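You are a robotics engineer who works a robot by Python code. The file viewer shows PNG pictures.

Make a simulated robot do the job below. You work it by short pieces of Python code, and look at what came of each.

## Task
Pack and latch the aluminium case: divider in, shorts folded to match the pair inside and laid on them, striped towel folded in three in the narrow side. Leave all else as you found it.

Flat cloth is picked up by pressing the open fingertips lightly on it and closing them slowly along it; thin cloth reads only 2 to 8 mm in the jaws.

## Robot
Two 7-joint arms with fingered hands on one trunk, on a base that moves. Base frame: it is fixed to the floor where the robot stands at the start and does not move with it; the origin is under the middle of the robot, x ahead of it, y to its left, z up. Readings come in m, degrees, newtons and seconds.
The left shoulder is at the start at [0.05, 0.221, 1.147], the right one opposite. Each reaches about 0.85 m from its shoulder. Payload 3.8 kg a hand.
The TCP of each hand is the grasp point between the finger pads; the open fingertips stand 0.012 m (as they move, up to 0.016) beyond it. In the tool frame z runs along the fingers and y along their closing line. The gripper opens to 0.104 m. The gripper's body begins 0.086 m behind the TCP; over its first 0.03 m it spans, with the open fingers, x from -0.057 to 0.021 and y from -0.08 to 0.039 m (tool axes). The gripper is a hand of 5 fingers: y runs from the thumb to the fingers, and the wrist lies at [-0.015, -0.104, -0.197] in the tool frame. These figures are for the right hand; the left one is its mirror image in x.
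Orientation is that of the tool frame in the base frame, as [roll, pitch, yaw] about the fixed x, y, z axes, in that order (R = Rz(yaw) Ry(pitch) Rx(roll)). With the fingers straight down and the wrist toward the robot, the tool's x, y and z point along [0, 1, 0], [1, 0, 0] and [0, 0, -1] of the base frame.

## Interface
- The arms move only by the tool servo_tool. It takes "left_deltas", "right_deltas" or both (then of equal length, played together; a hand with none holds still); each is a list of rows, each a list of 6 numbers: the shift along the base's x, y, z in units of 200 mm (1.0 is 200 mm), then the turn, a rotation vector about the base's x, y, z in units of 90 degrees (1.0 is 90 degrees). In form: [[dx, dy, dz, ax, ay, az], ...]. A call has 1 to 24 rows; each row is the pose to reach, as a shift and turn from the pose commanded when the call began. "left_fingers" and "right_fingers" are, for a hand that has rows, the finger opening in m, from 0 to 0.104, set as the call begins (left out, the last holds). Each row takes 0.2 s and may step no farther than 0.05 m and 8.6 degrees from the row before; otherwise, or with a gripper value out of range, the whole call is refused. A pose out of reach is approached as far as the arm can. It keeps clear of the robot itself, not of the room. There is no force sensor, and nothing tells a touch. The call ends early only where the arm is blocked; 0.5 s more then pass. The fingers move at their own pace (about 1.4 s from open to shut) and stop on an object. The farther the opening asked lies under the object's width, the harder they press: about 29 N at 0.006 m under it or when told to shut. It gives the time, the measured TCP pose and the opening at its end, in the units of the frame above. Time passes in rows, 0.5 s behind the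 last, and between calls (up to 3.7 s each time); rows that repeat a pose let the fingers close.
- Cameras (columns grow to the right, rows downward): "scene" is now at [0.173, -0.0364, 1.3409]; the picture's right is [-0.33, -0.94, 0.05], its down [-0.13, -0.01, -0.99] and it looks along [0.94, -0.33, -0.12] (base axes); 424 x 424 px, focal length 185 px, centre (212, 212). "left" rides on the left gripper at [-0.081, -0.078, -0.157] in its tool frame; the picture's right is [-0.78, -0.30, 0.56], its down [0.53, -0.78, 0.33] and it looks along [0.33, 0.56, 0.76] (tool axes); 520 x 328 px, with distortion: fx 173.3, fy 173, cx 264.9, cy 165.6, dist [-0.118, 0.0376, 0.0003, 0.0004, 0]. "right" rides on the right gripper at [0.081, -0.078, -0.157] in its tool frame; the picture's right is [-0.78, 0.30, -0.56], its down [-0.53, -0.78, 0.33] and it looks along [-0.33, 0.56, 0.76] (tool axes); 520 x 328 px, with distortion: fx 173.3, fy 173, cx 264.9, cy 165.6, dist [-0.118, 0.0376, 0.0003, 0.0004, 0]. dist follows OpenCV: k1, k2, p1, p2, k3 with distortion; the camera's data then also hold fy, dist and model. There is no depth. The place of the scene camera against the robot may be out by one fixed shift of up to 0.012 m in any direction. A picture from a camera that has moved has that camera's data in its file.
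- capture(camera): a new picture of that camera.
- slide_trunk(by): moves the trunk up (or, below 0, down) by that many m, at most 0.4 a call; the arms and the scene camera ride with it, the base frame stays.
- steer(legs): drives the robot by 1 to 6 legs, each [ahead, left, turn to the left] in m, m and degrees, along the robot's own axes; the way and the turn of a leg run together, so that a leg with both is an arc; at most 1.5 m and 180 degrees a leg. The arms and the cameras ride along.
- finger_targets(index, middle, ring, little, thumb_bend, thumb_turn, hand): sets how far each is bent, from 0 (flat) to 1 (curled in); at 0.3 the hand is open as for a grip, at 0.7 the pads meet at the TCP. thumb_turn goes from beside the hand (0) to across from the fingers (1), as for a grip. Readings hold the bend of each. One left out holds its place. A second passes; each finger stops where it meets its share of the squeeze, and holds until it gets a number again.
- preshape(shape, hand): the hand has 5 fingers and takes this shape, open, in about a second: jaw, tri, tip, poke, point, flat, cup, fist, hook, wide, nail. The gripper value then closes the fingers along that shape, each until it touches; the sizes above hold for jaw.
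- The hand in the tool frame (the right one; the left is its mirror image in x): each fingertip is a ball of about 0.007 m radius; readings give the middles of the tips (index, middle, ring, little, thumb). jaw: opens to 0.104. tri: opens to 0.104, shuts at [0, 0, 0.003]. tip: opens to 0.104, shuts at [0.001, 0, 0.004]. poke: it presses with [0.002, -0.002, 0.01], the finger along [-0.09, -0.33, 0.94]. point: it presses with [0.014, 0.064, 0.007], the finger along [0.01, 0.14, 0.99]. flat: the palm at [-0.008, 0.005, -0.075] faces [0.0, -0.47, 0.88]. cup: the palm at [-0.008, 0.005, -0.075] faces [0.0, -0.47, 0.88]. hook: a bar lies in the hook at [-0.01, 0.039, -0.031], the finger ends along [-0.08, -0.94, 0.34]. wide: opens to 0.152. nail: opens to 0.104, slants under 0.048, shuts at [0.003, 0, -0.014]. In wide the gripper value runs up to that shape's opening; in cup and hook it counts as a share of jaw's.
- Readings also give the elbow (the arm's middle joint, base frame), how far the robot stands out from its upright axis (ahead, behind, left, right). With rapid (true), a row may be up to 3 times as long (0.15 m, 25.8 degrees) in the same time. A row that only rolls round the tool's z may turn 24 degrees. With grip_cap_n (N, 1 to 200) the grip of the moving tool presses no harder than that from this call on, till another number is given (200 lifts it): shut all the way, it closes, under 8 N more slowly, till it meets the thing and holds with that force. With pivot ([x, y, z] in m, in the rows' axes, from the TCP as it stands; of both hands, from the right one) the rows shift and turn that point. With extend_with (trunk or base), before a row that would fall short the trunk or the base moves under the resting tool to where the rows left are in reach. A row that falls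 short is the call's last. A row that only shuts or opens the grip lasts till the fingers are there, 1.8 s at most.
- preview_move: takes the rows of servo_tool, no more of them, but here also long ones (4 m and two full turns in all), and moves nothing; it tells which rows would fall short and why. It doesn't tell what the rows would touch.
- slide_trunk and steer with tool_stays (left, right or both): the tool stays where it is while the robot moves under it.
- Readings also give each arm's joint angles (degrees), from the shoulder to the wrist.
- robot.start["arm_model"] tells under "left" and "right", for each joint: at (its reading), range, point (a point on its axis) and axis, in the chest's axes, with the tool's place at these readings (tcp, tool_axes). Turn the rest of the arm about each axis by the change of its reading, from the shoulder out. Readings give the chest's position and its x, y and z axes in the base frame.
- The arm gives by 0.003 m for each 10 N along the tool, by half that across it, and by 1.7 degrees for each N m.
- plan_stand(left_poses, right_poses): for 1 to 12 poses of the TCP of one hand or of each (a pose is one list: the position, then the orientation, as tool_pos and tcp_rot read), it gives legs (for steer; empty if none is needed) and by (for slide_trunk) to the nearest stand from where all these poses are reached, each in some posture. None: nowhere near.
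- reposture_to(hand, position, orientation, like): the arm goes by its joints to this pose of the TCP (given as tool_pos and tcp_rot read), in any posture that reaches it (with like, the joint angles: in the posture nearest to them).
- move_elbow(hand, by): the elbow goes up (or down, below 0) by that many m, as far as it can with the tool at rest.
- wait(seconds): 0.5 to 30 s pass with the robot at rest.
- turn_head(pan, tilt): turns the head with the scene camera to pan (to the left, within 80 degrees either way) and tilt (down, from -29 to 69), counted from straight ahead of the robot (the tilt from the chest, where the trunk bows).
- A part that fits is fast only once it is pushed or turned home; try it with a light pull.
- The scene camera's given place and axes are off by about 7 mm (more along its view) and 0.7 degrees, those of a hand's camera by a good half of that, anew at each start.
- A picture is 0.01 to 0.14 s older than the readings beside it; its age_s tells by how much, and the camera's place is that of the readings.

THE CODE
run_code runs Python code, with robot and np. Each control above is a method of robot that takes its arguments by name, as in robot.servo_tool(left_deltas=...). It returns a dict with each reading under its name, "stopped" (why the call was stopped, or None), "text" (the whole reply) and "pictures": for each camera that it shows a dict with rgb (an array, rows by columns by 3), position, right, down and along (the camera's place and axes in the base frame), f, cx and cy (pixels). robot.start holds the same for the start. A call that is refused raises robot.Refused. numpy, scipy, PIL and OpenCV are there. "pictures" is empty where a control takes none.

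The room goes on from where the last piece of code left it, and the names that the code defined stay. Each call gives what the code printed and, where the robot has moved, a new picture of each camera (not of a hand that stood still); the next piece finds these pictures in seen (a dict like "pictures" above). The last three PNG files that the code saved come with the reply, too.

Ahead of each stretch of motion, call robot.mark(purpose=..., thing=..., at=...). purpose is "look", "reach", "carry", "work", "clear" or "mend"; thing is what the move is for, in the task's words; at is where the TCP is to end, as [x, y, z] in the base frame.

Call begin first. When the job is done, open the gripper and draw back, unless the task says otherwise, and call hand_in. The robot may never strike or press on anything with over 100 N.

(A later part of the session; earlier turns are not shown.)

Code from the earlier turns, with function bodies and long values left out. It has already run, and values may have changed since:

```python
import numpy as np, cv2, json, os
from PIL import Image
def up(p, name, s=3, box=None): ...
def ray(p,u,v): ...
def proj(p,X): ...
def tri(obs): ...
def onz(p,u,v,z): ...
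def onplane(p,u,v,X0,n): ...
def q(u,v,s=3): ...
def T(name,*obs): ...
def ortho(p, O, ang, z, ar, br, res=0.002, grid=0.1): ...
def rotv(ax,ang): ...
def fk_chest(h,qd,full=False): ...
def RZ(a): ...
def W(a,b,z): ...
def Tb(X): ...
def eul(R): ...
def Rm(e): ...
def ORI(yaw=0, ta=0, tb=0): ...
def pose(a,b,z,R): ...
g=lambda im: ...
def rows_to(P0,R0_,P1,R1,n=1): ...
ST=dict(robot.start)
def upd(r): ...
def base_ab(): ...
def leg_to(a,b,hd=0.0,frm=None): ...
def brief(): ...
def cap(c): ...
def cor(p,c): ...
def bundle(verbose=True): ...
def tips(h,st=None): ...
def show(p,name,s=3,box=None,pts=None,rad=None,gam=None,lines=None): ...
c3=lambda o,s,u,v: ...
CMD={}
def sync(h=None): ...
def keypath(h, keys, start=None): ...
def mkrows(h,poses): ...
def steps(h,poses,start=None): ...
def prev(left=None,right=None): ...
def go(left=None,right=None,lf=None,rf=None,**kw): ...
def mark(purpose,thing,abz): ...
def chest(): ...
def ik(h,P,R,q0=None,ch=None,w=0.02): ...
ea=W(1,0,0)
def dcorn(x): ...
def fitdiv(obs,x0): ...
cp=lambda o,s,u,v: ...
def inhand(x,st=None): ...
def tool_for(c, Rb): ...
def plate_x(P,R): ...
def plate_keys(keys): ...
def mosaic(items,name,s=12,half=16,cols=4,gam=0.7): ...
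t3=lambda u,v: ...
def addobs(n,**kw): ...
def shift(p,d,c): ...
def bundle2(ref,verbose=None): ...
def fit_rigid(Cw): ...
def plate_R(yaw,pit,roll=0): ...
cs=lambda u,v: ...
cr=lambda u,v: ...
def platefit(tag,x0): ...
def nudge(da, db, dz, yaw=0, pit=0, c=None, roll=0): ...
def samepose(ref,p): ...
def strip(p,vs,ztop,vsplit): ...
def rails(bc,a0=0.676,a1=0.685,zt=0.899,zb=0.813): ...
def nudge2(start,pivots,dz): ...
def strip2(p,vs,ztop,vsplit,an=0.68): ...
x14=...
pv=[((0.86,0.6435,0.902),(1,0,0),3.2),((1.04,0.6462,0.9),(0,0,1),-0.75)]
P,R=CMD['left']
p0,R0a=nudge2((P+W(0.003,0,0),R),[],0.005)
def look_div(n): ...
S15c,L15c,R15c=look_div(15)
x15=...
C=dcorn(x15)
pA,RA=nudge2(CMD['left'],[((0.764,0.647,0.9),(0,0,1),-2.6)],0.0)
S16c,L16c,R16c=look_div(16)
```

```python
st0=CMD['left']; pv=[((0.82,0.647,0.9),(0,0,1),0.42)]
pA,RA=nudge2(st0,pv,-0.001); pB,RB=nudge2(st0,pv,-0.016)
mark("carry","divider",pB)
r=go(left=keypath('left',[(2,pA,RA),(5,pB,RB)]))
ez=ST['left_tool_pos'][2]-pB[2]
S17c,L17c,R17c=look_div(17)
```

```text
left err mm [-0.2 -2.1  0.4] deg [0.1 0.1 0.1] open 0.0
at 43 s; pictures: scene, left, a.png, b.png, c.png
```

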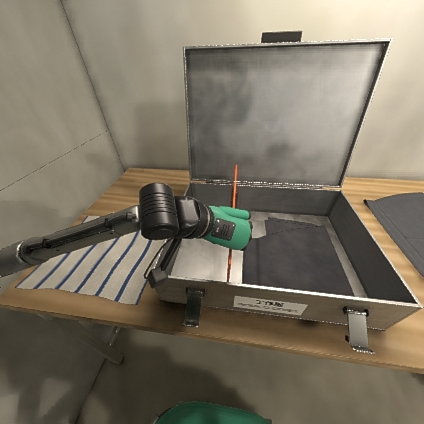

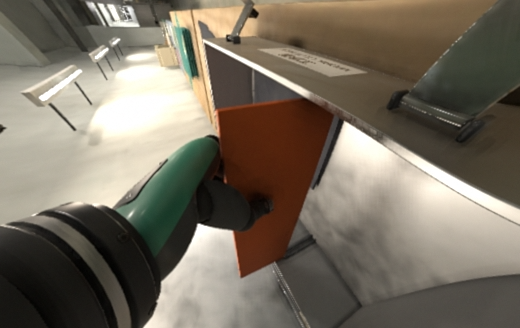

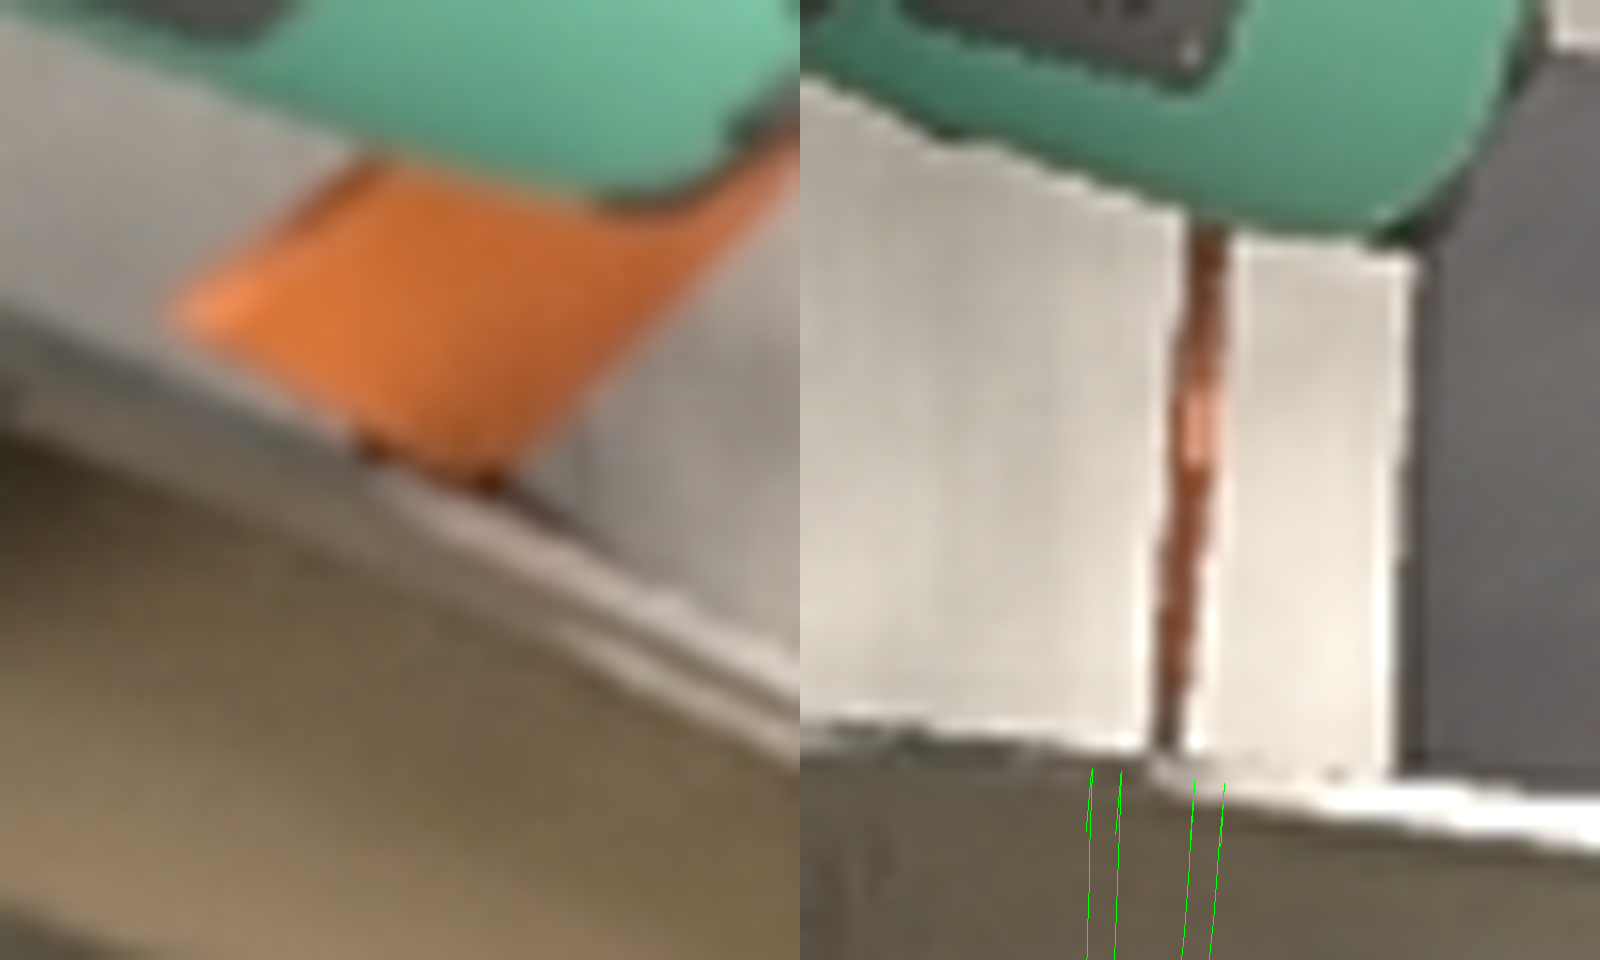

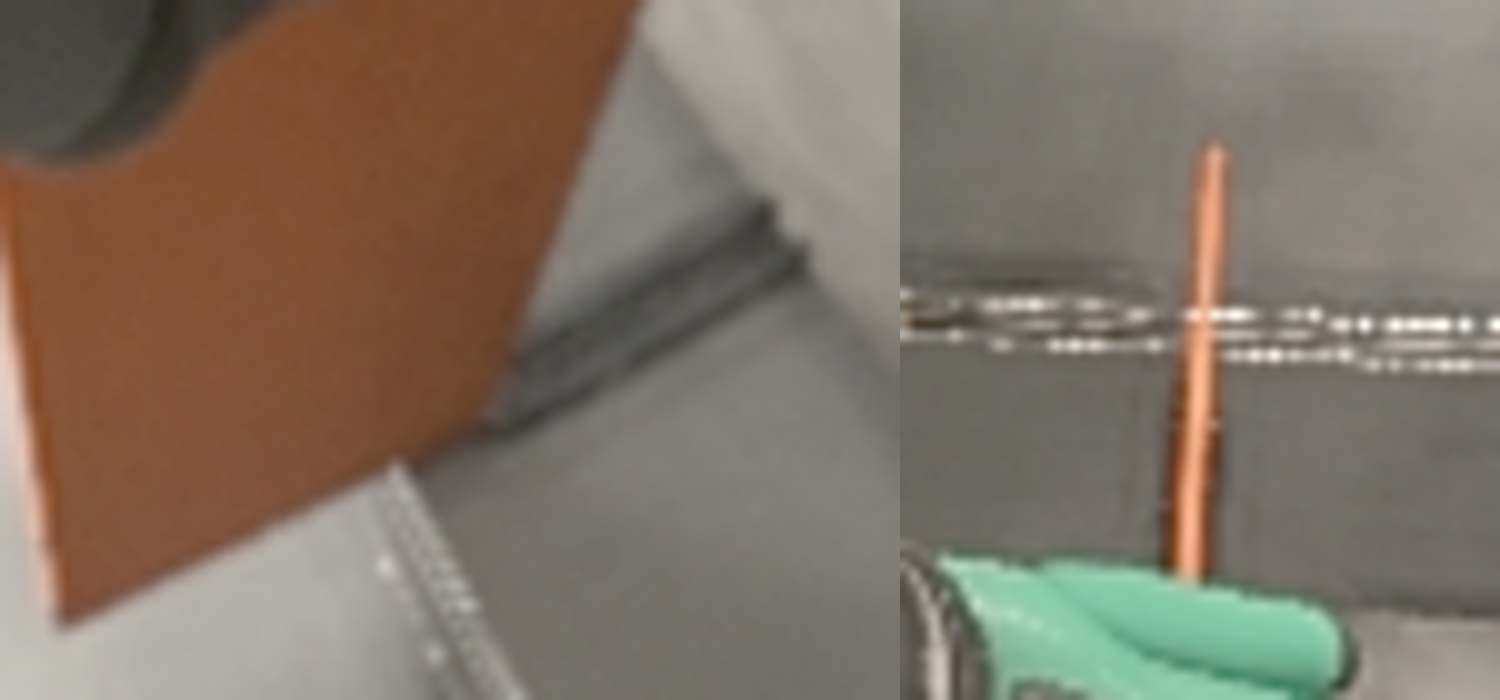

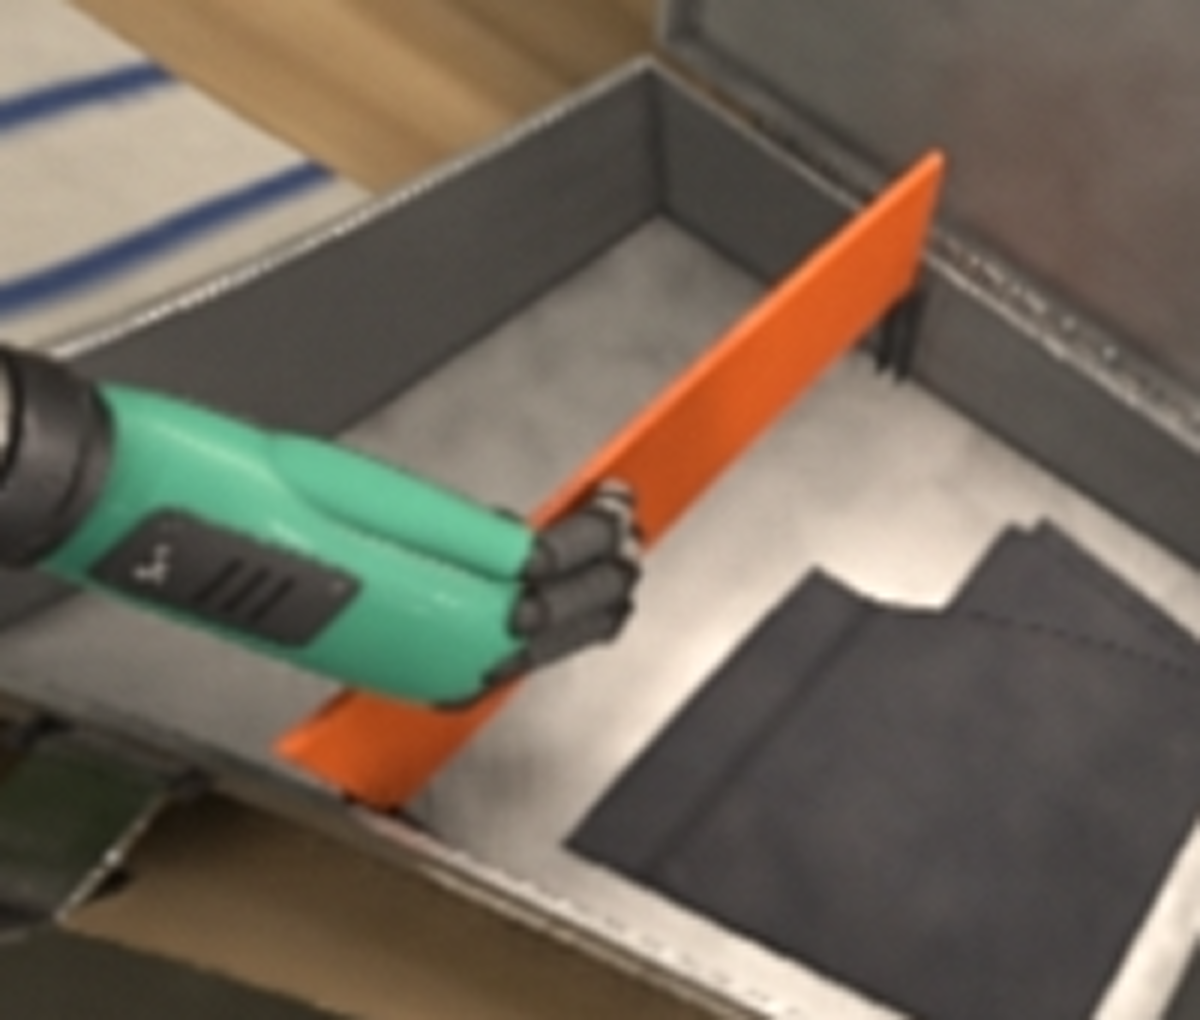

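```python
pA,RA=nudge2(CMD['left'],[((0.677,0.647,0.9),(0,0,1),-0.6)],0.0)
mark("mend","divider",pA)
r=go(left=keypath('left',[(3,pA,RA)]))
S18c,L18c,R18c=look_div(18); strip2(S18c,(170,174,180,190,198),1.0,254)
```

```text
left err mm [-0.4 -1.8  0.3] deg [ 0.2 -0.3  0.1] open 0.0
170 236.05 [1.0082 0.6444 1.    ] | 174 235.72 [0.9828 0.6445 1.    ] | 180 235.47 [0.9478 0.644  1.    ] | 190 234.68 [0.8962 0.6442 1.    ] | 198 234.4 [0.8601 0.6434 1.    ] |
at 44 s; pictures: scene, a.png, b.png, c.png
```

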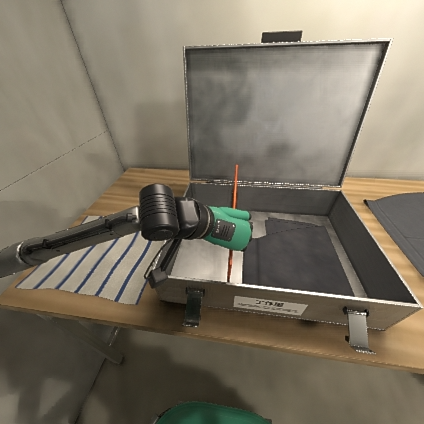

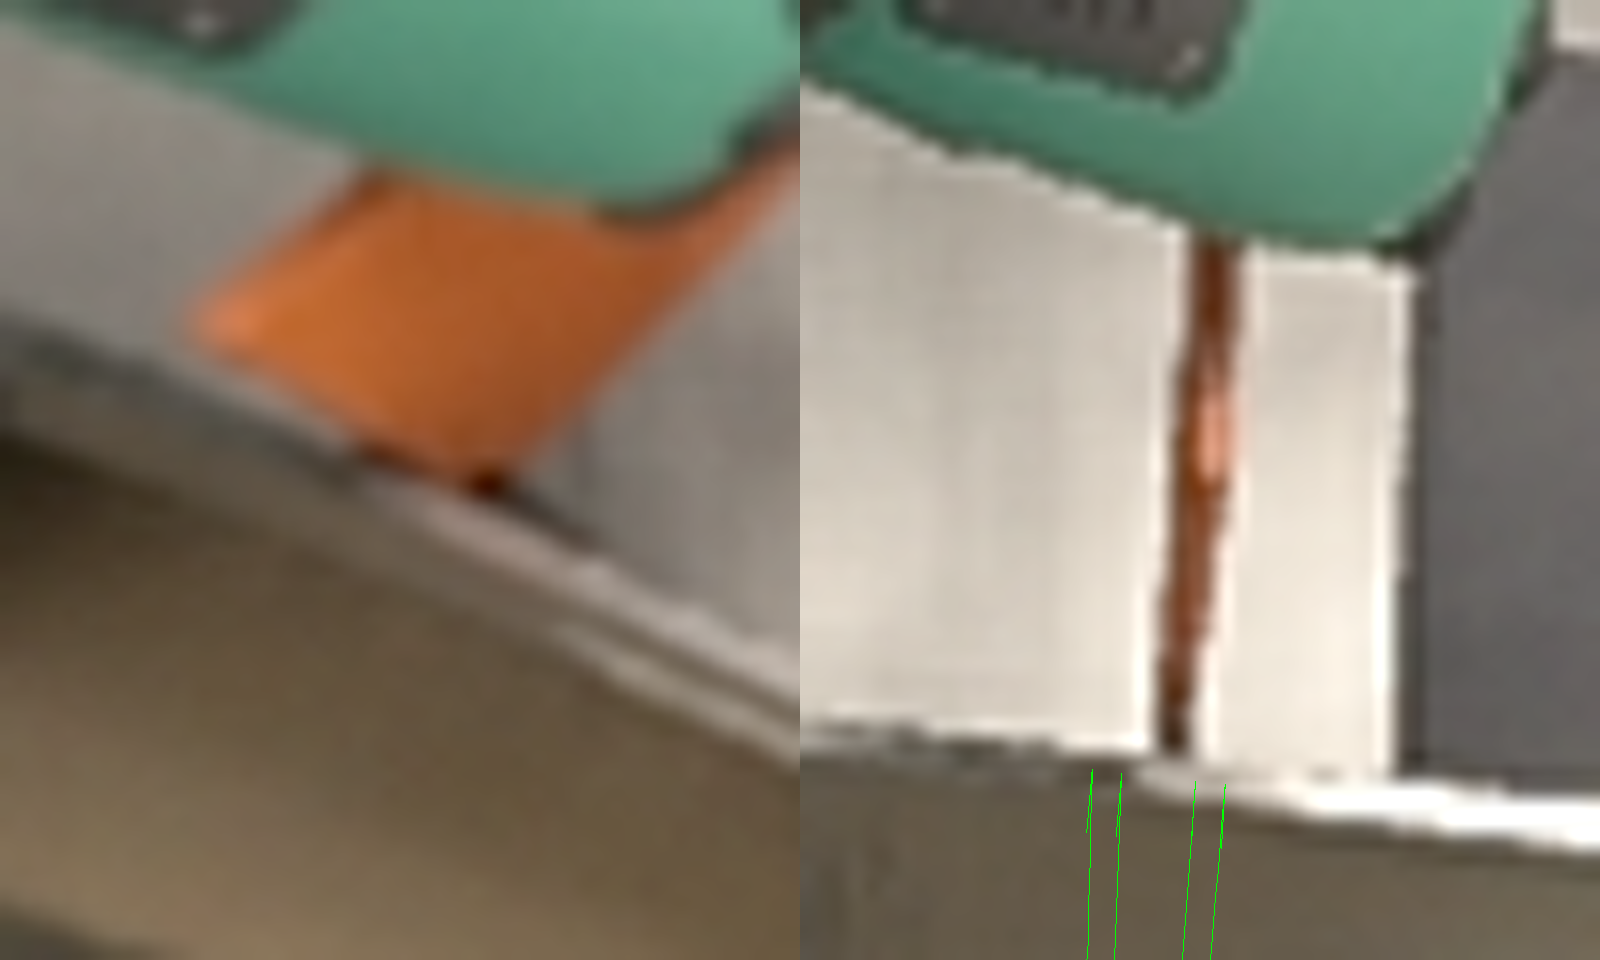

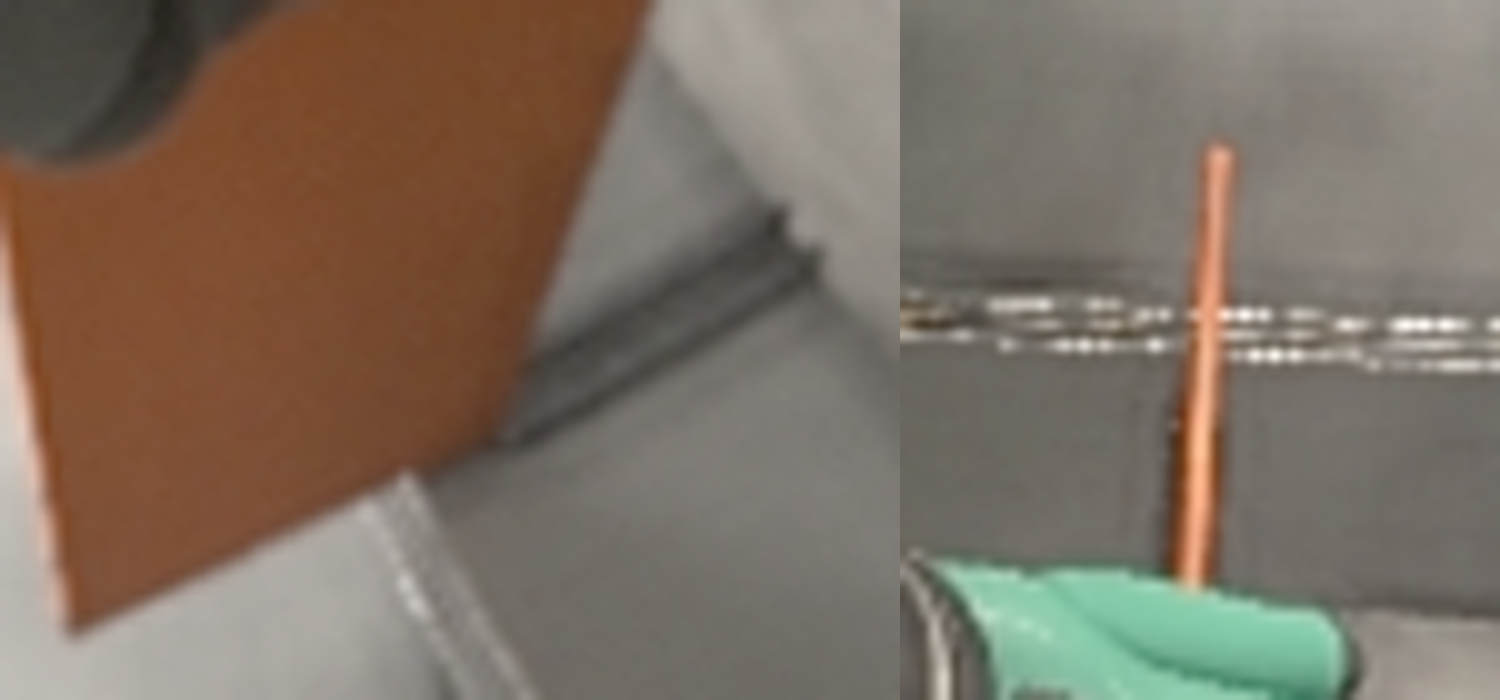

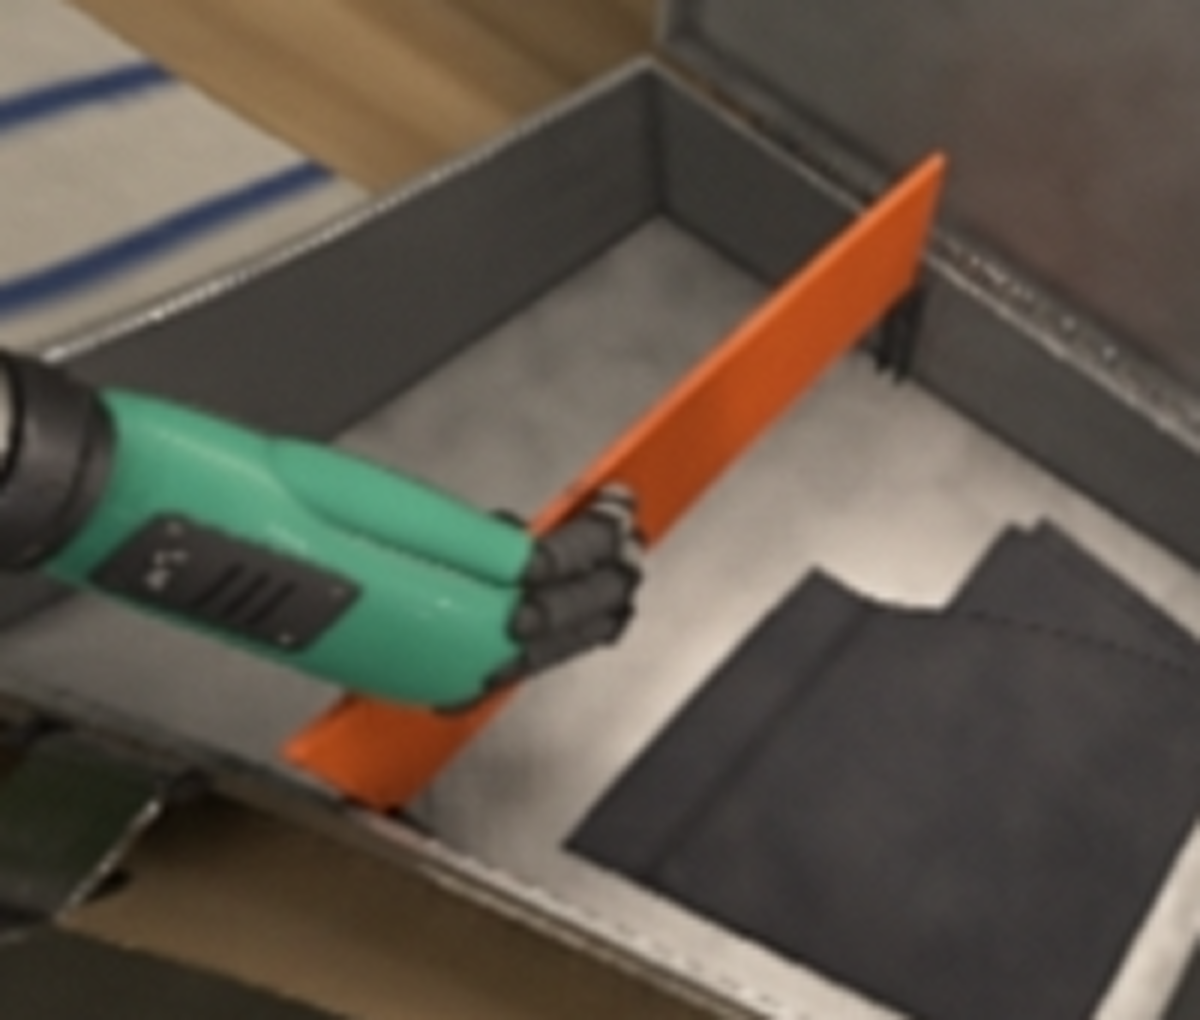

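```python
pA,RA=nudge2(CMD['left'],[],0.009); pA=pA+[0,0.001,0]
mark("mend","divider",pA)
r=go(left=keypath('left',[(3,pA,RA)]))
S19c,L19c,R19c=look_div(19); strip2(S19c,(170,174,180,190,198),1.008,254)
```

```text
left err mm [ 1.3 -0.4  1.1] deg [ 0.1 -0.2 -0. ] open 0.0
170 236.34 [0.9929 0.6434 1.008 ] | 174 235.93 [0.9682 0.6438 1.008 ] | 180 235.49 [0.9343 0.6438 1.008 ] | 190 234.64 [0.8842 0.6442 1.008 ] | 198 234.33 [0.8491 0.6435 1.008 ] |
at 45 s; pictures: scene, left, a.png, b.png, c.png
```

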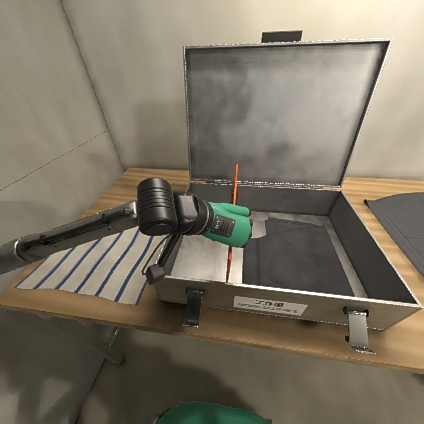

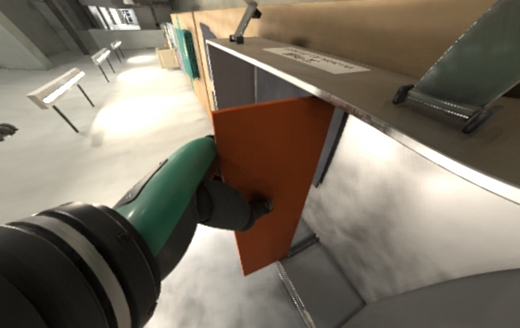

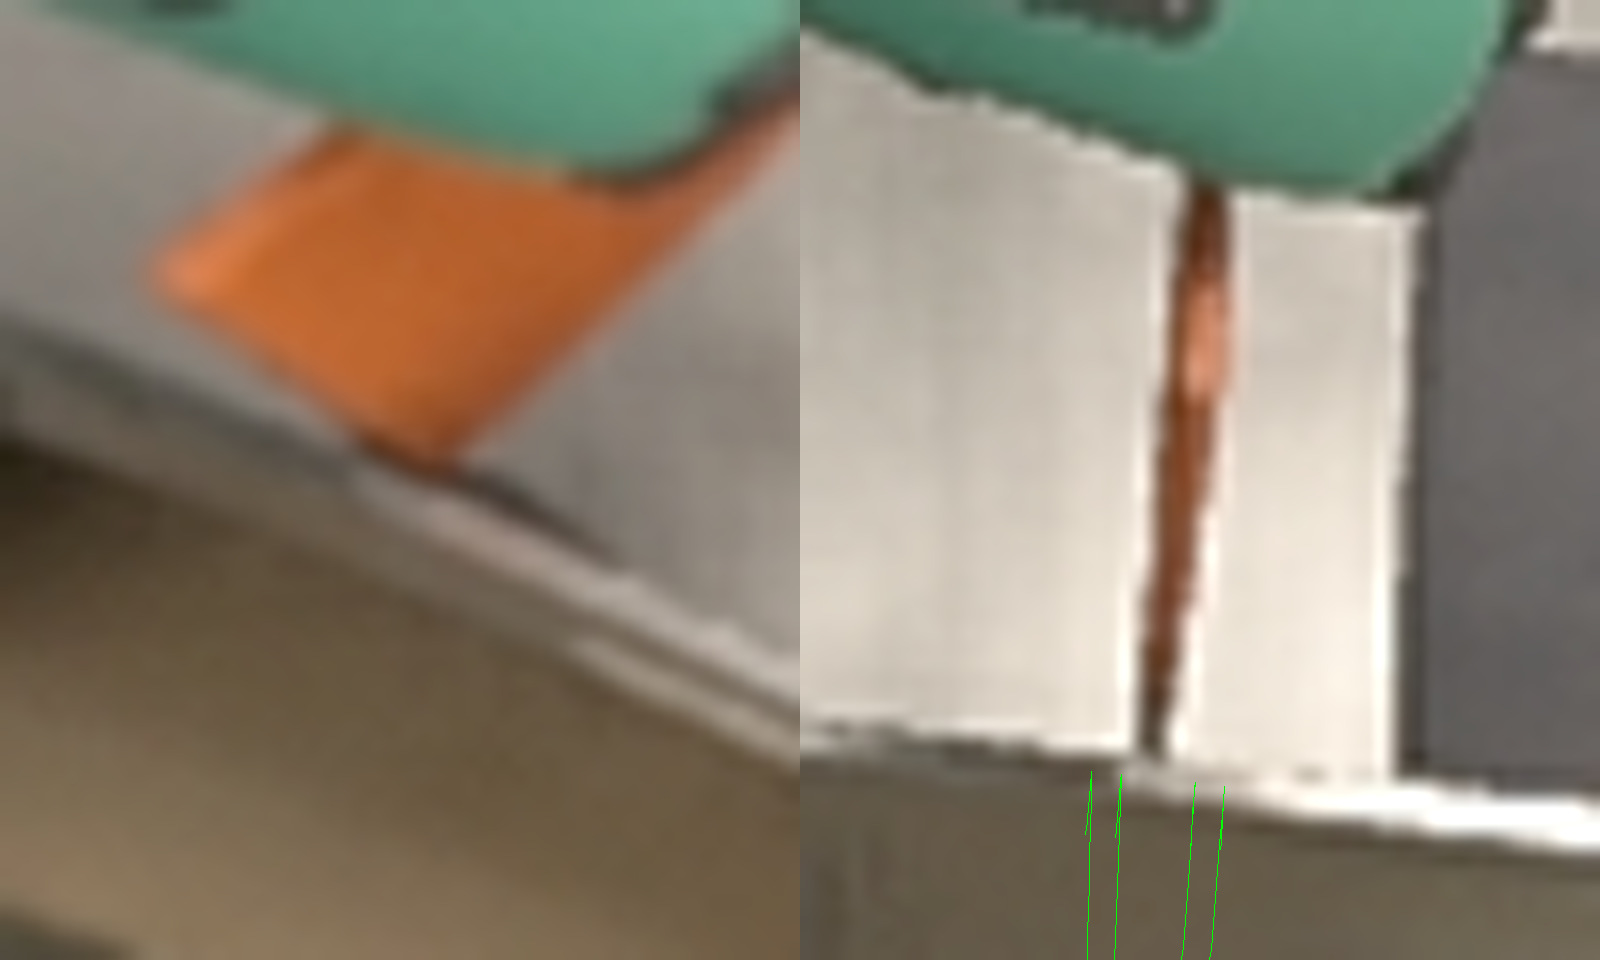

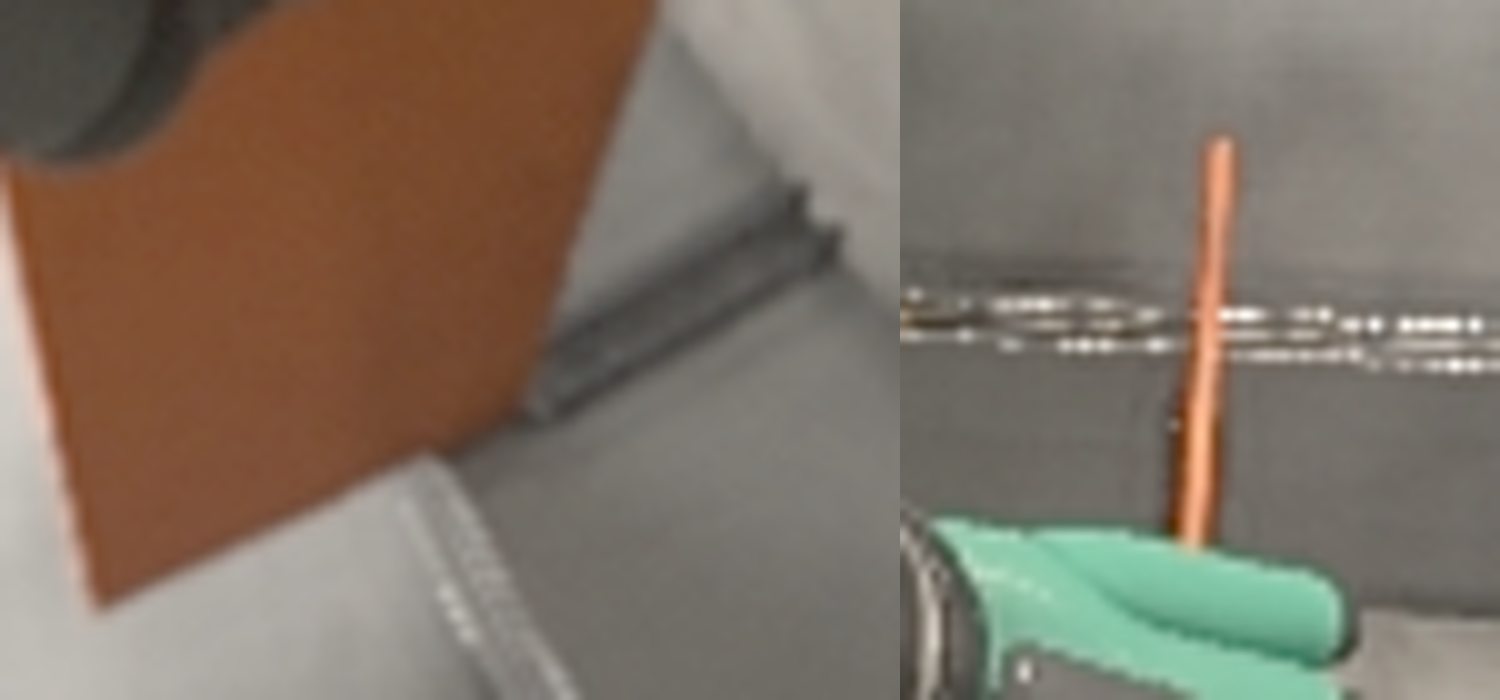

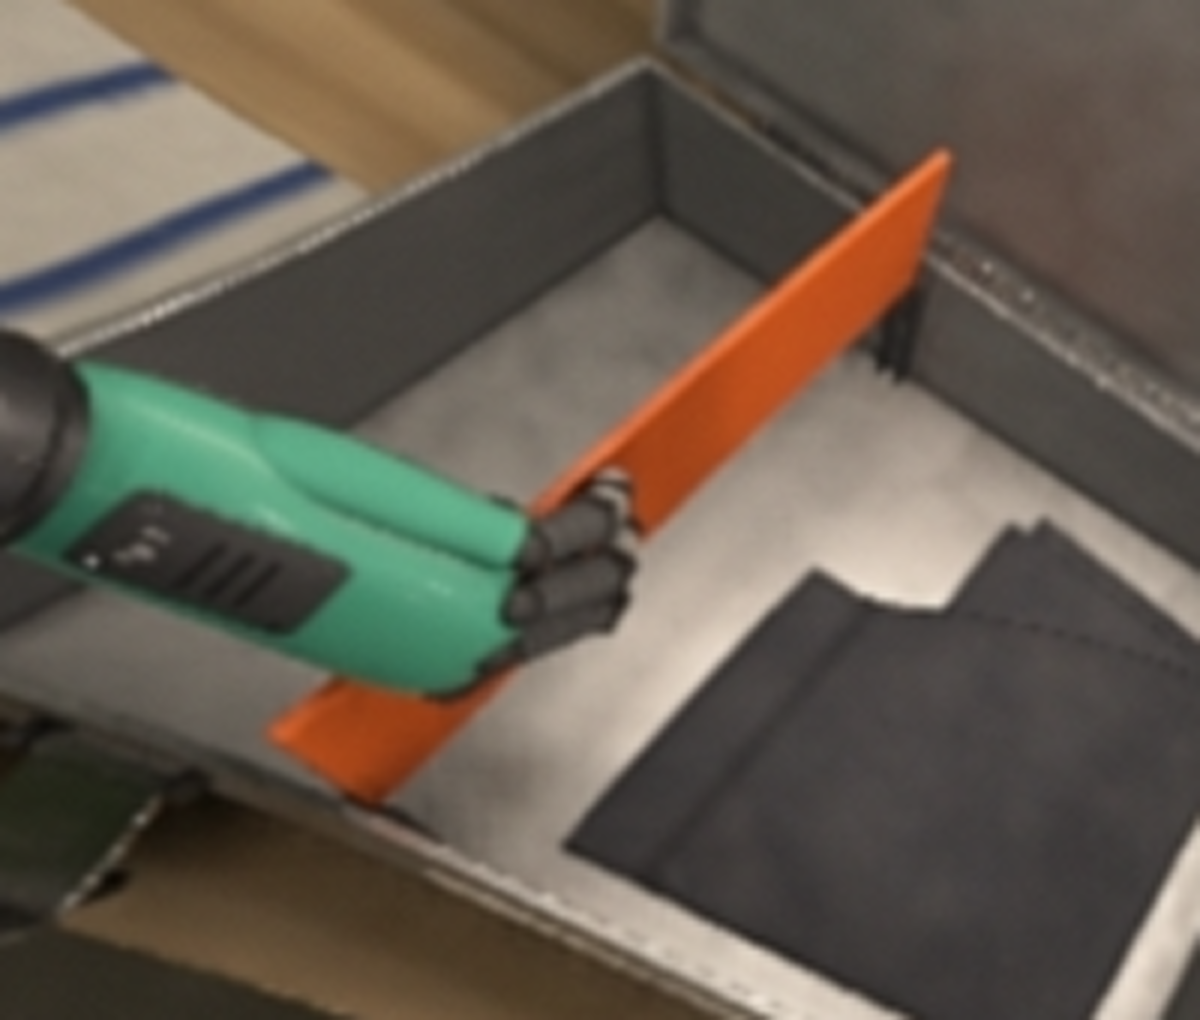

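```python
st0=CMD['left']; pv=[((0.677,0.647,0.9),(0,0,1),-0.3),((0.677,0.647,0.9),(0,1,0),0.7)]
pA,RA=nudge2(st0,pv[:1],0.0); pB,RB=nudge2(st0,pv,-0.002); pC,RC=nudge2(st0,pv,-0.016)
mark("carry","divider",pC)
r=go(left=keypath('left',[(1,pA,RA),(3,pB,RB),(6,pC,RC)]))
S20c,L20c,R20c=look_div(20)
```

```text
left err mm [ 1.6 -1.1 -0.3] deg [ 0.2  0.  -0.2] open 0.0
at 47 s; pictures: scene, left, a.png, b.png, c.png
```

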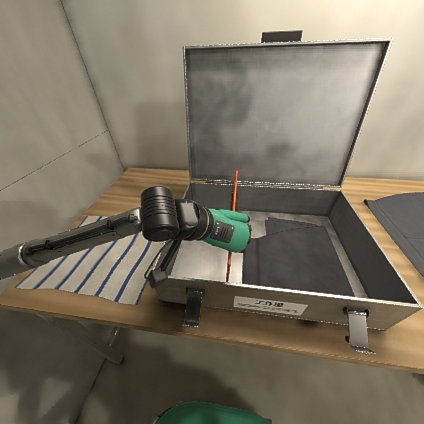

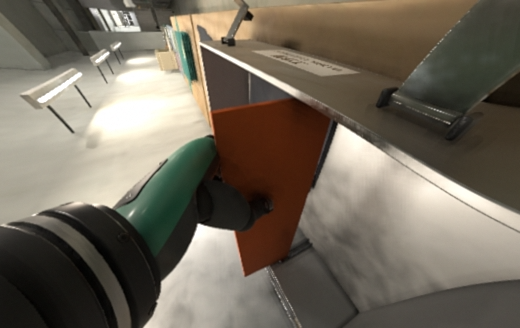

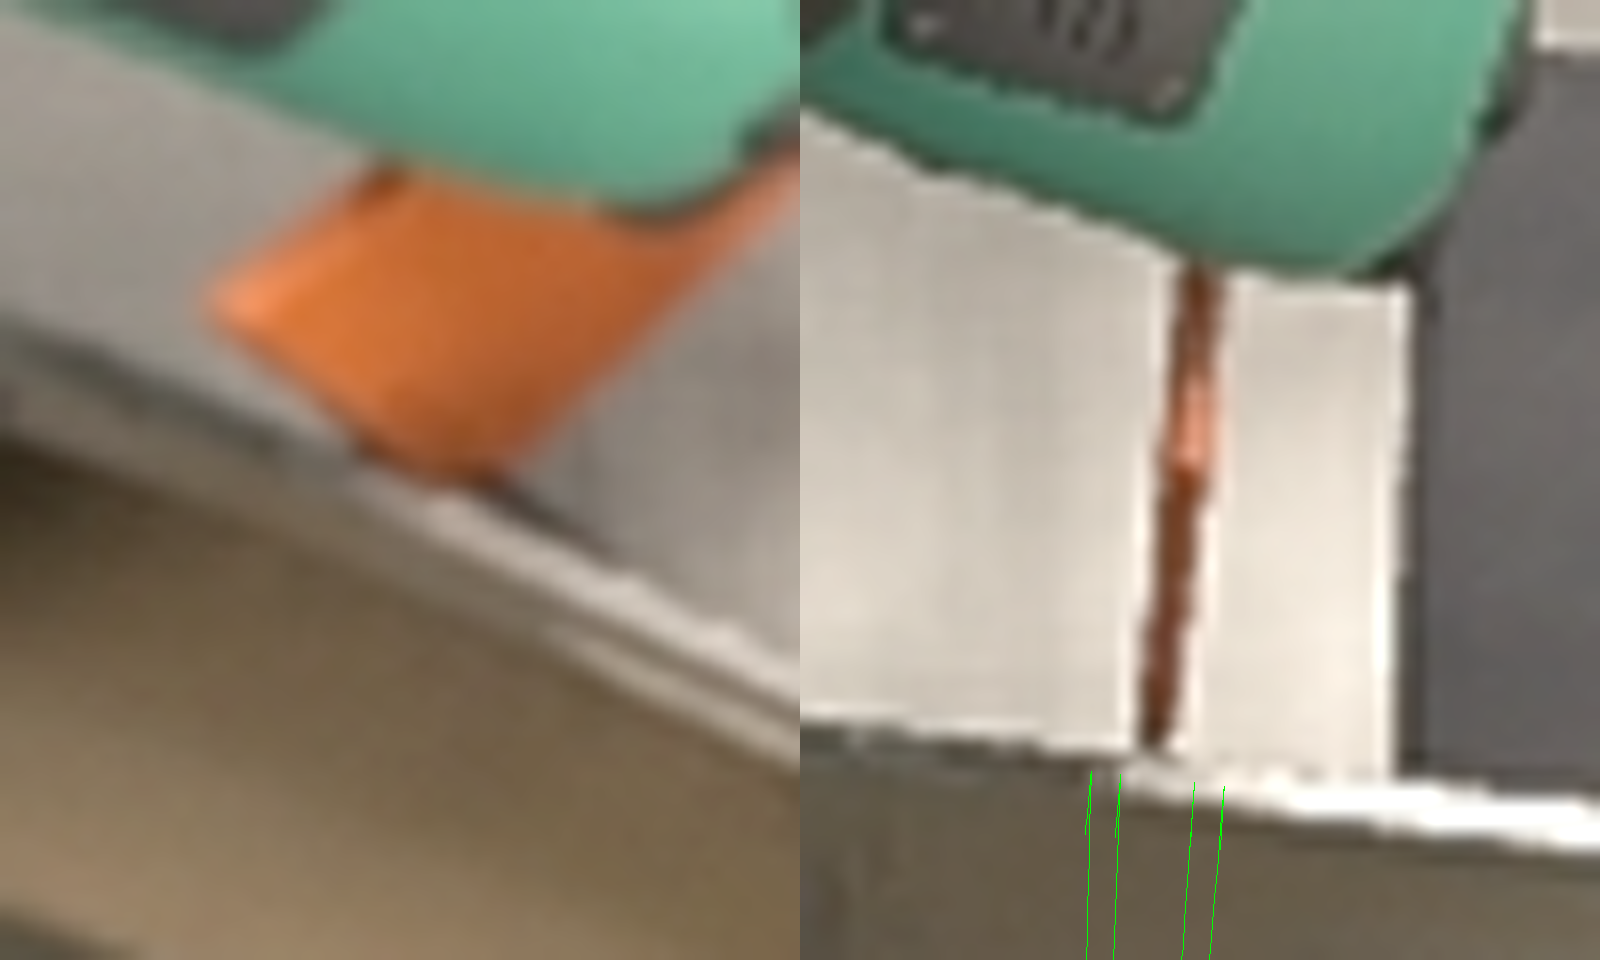

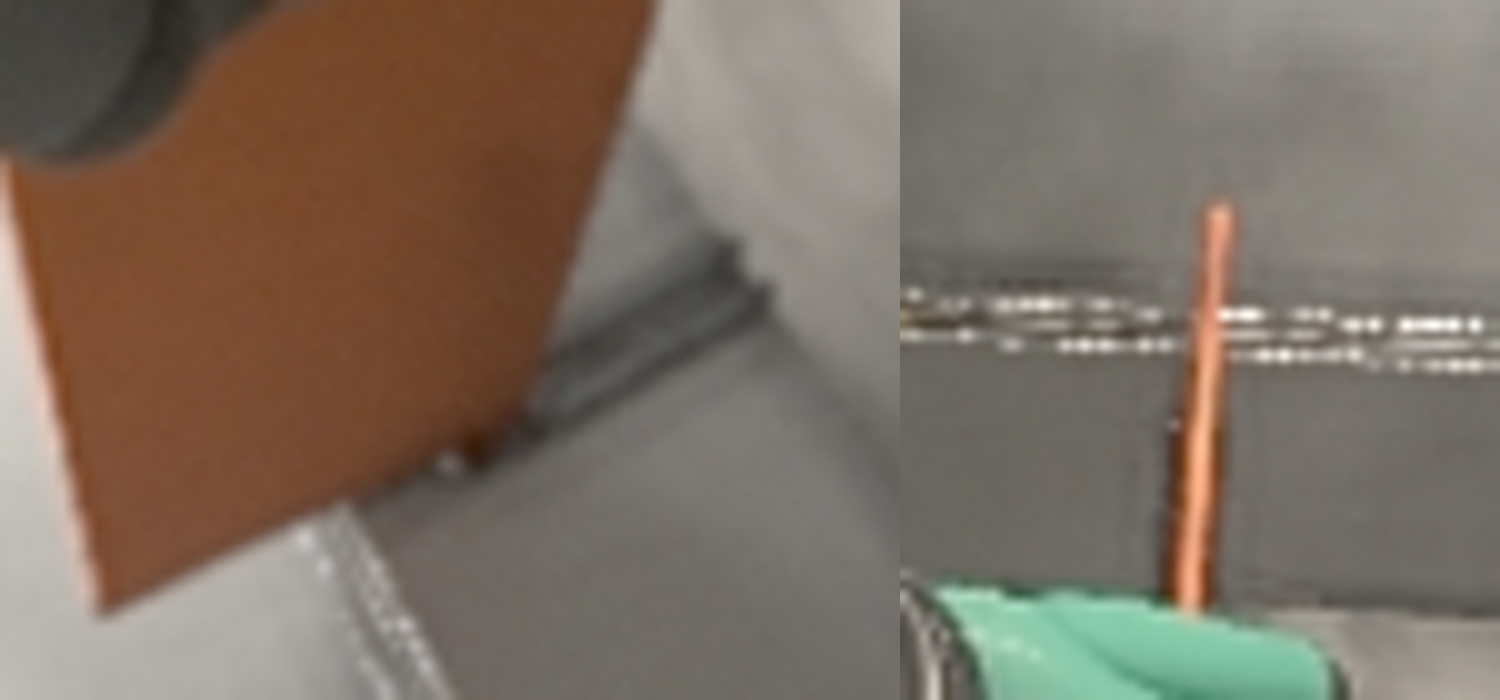

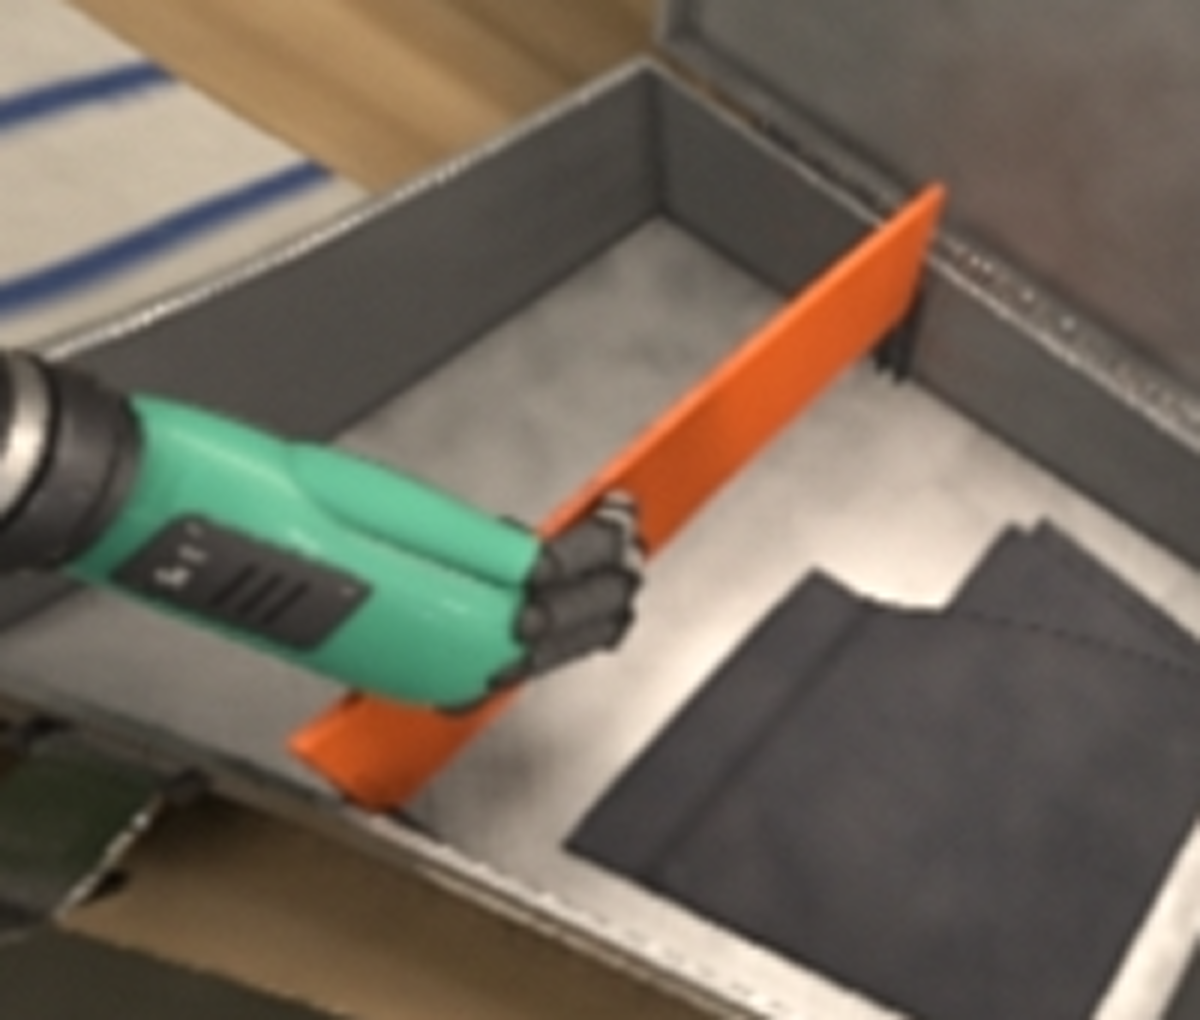

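```python
print('camera',Tb(L20c['position']),'tcp',Tb(ST['left_tool_pos']))
st0=CMD['left']; pv=[((0.79,0.647,0.93),(1,0,0),-1.0)]
pC,RC=nudge2(st0,pv,-0.066); pC=pC+[0,0.001,0]
mark("carry","divider",pC)
r=go(left=keypath('left',[(8,pC,RC)])); brief()
S21c,L21c,R21c=look_div(21); show(L21c,'a.png',3,gam=0.7)
```

```text
camera [0.6321 0.7492 1.0035] tcp [0.7887 0.6453 0.9452]
left err mm [-0.8 -1.9  1. ] deg [0.1 0.2 0. ] open 0.0
t 48.6 stopped None base [ 0.309  0.632 -0.1  ] chest [0.3205 0.6312 1.1509] trunk [-0.224, 0.232]
left [0.7862 0.6458 0.8805] y [-0.198 -0.969 -0.149] z [ 0.743 -0.049 -0.668] open 0.0 q [57.1, 48.2, -67.2, 124.7, 45.1, -48.0, -45.9] elb [0.53 1.05 1.01]
right [0.7108 0.3738 1.2757] y [ 1.    -0.003 -0.003] z [-0.003 -0.002 -1.   ] open 0.1033 q [119.7, 59.6, -52.2, 107.7, -90.2, 115.4, -134.6] elb [0.51 0.17 1.22]
at 49 s; pictures: scene, left, b.png, c.png, a.png
```

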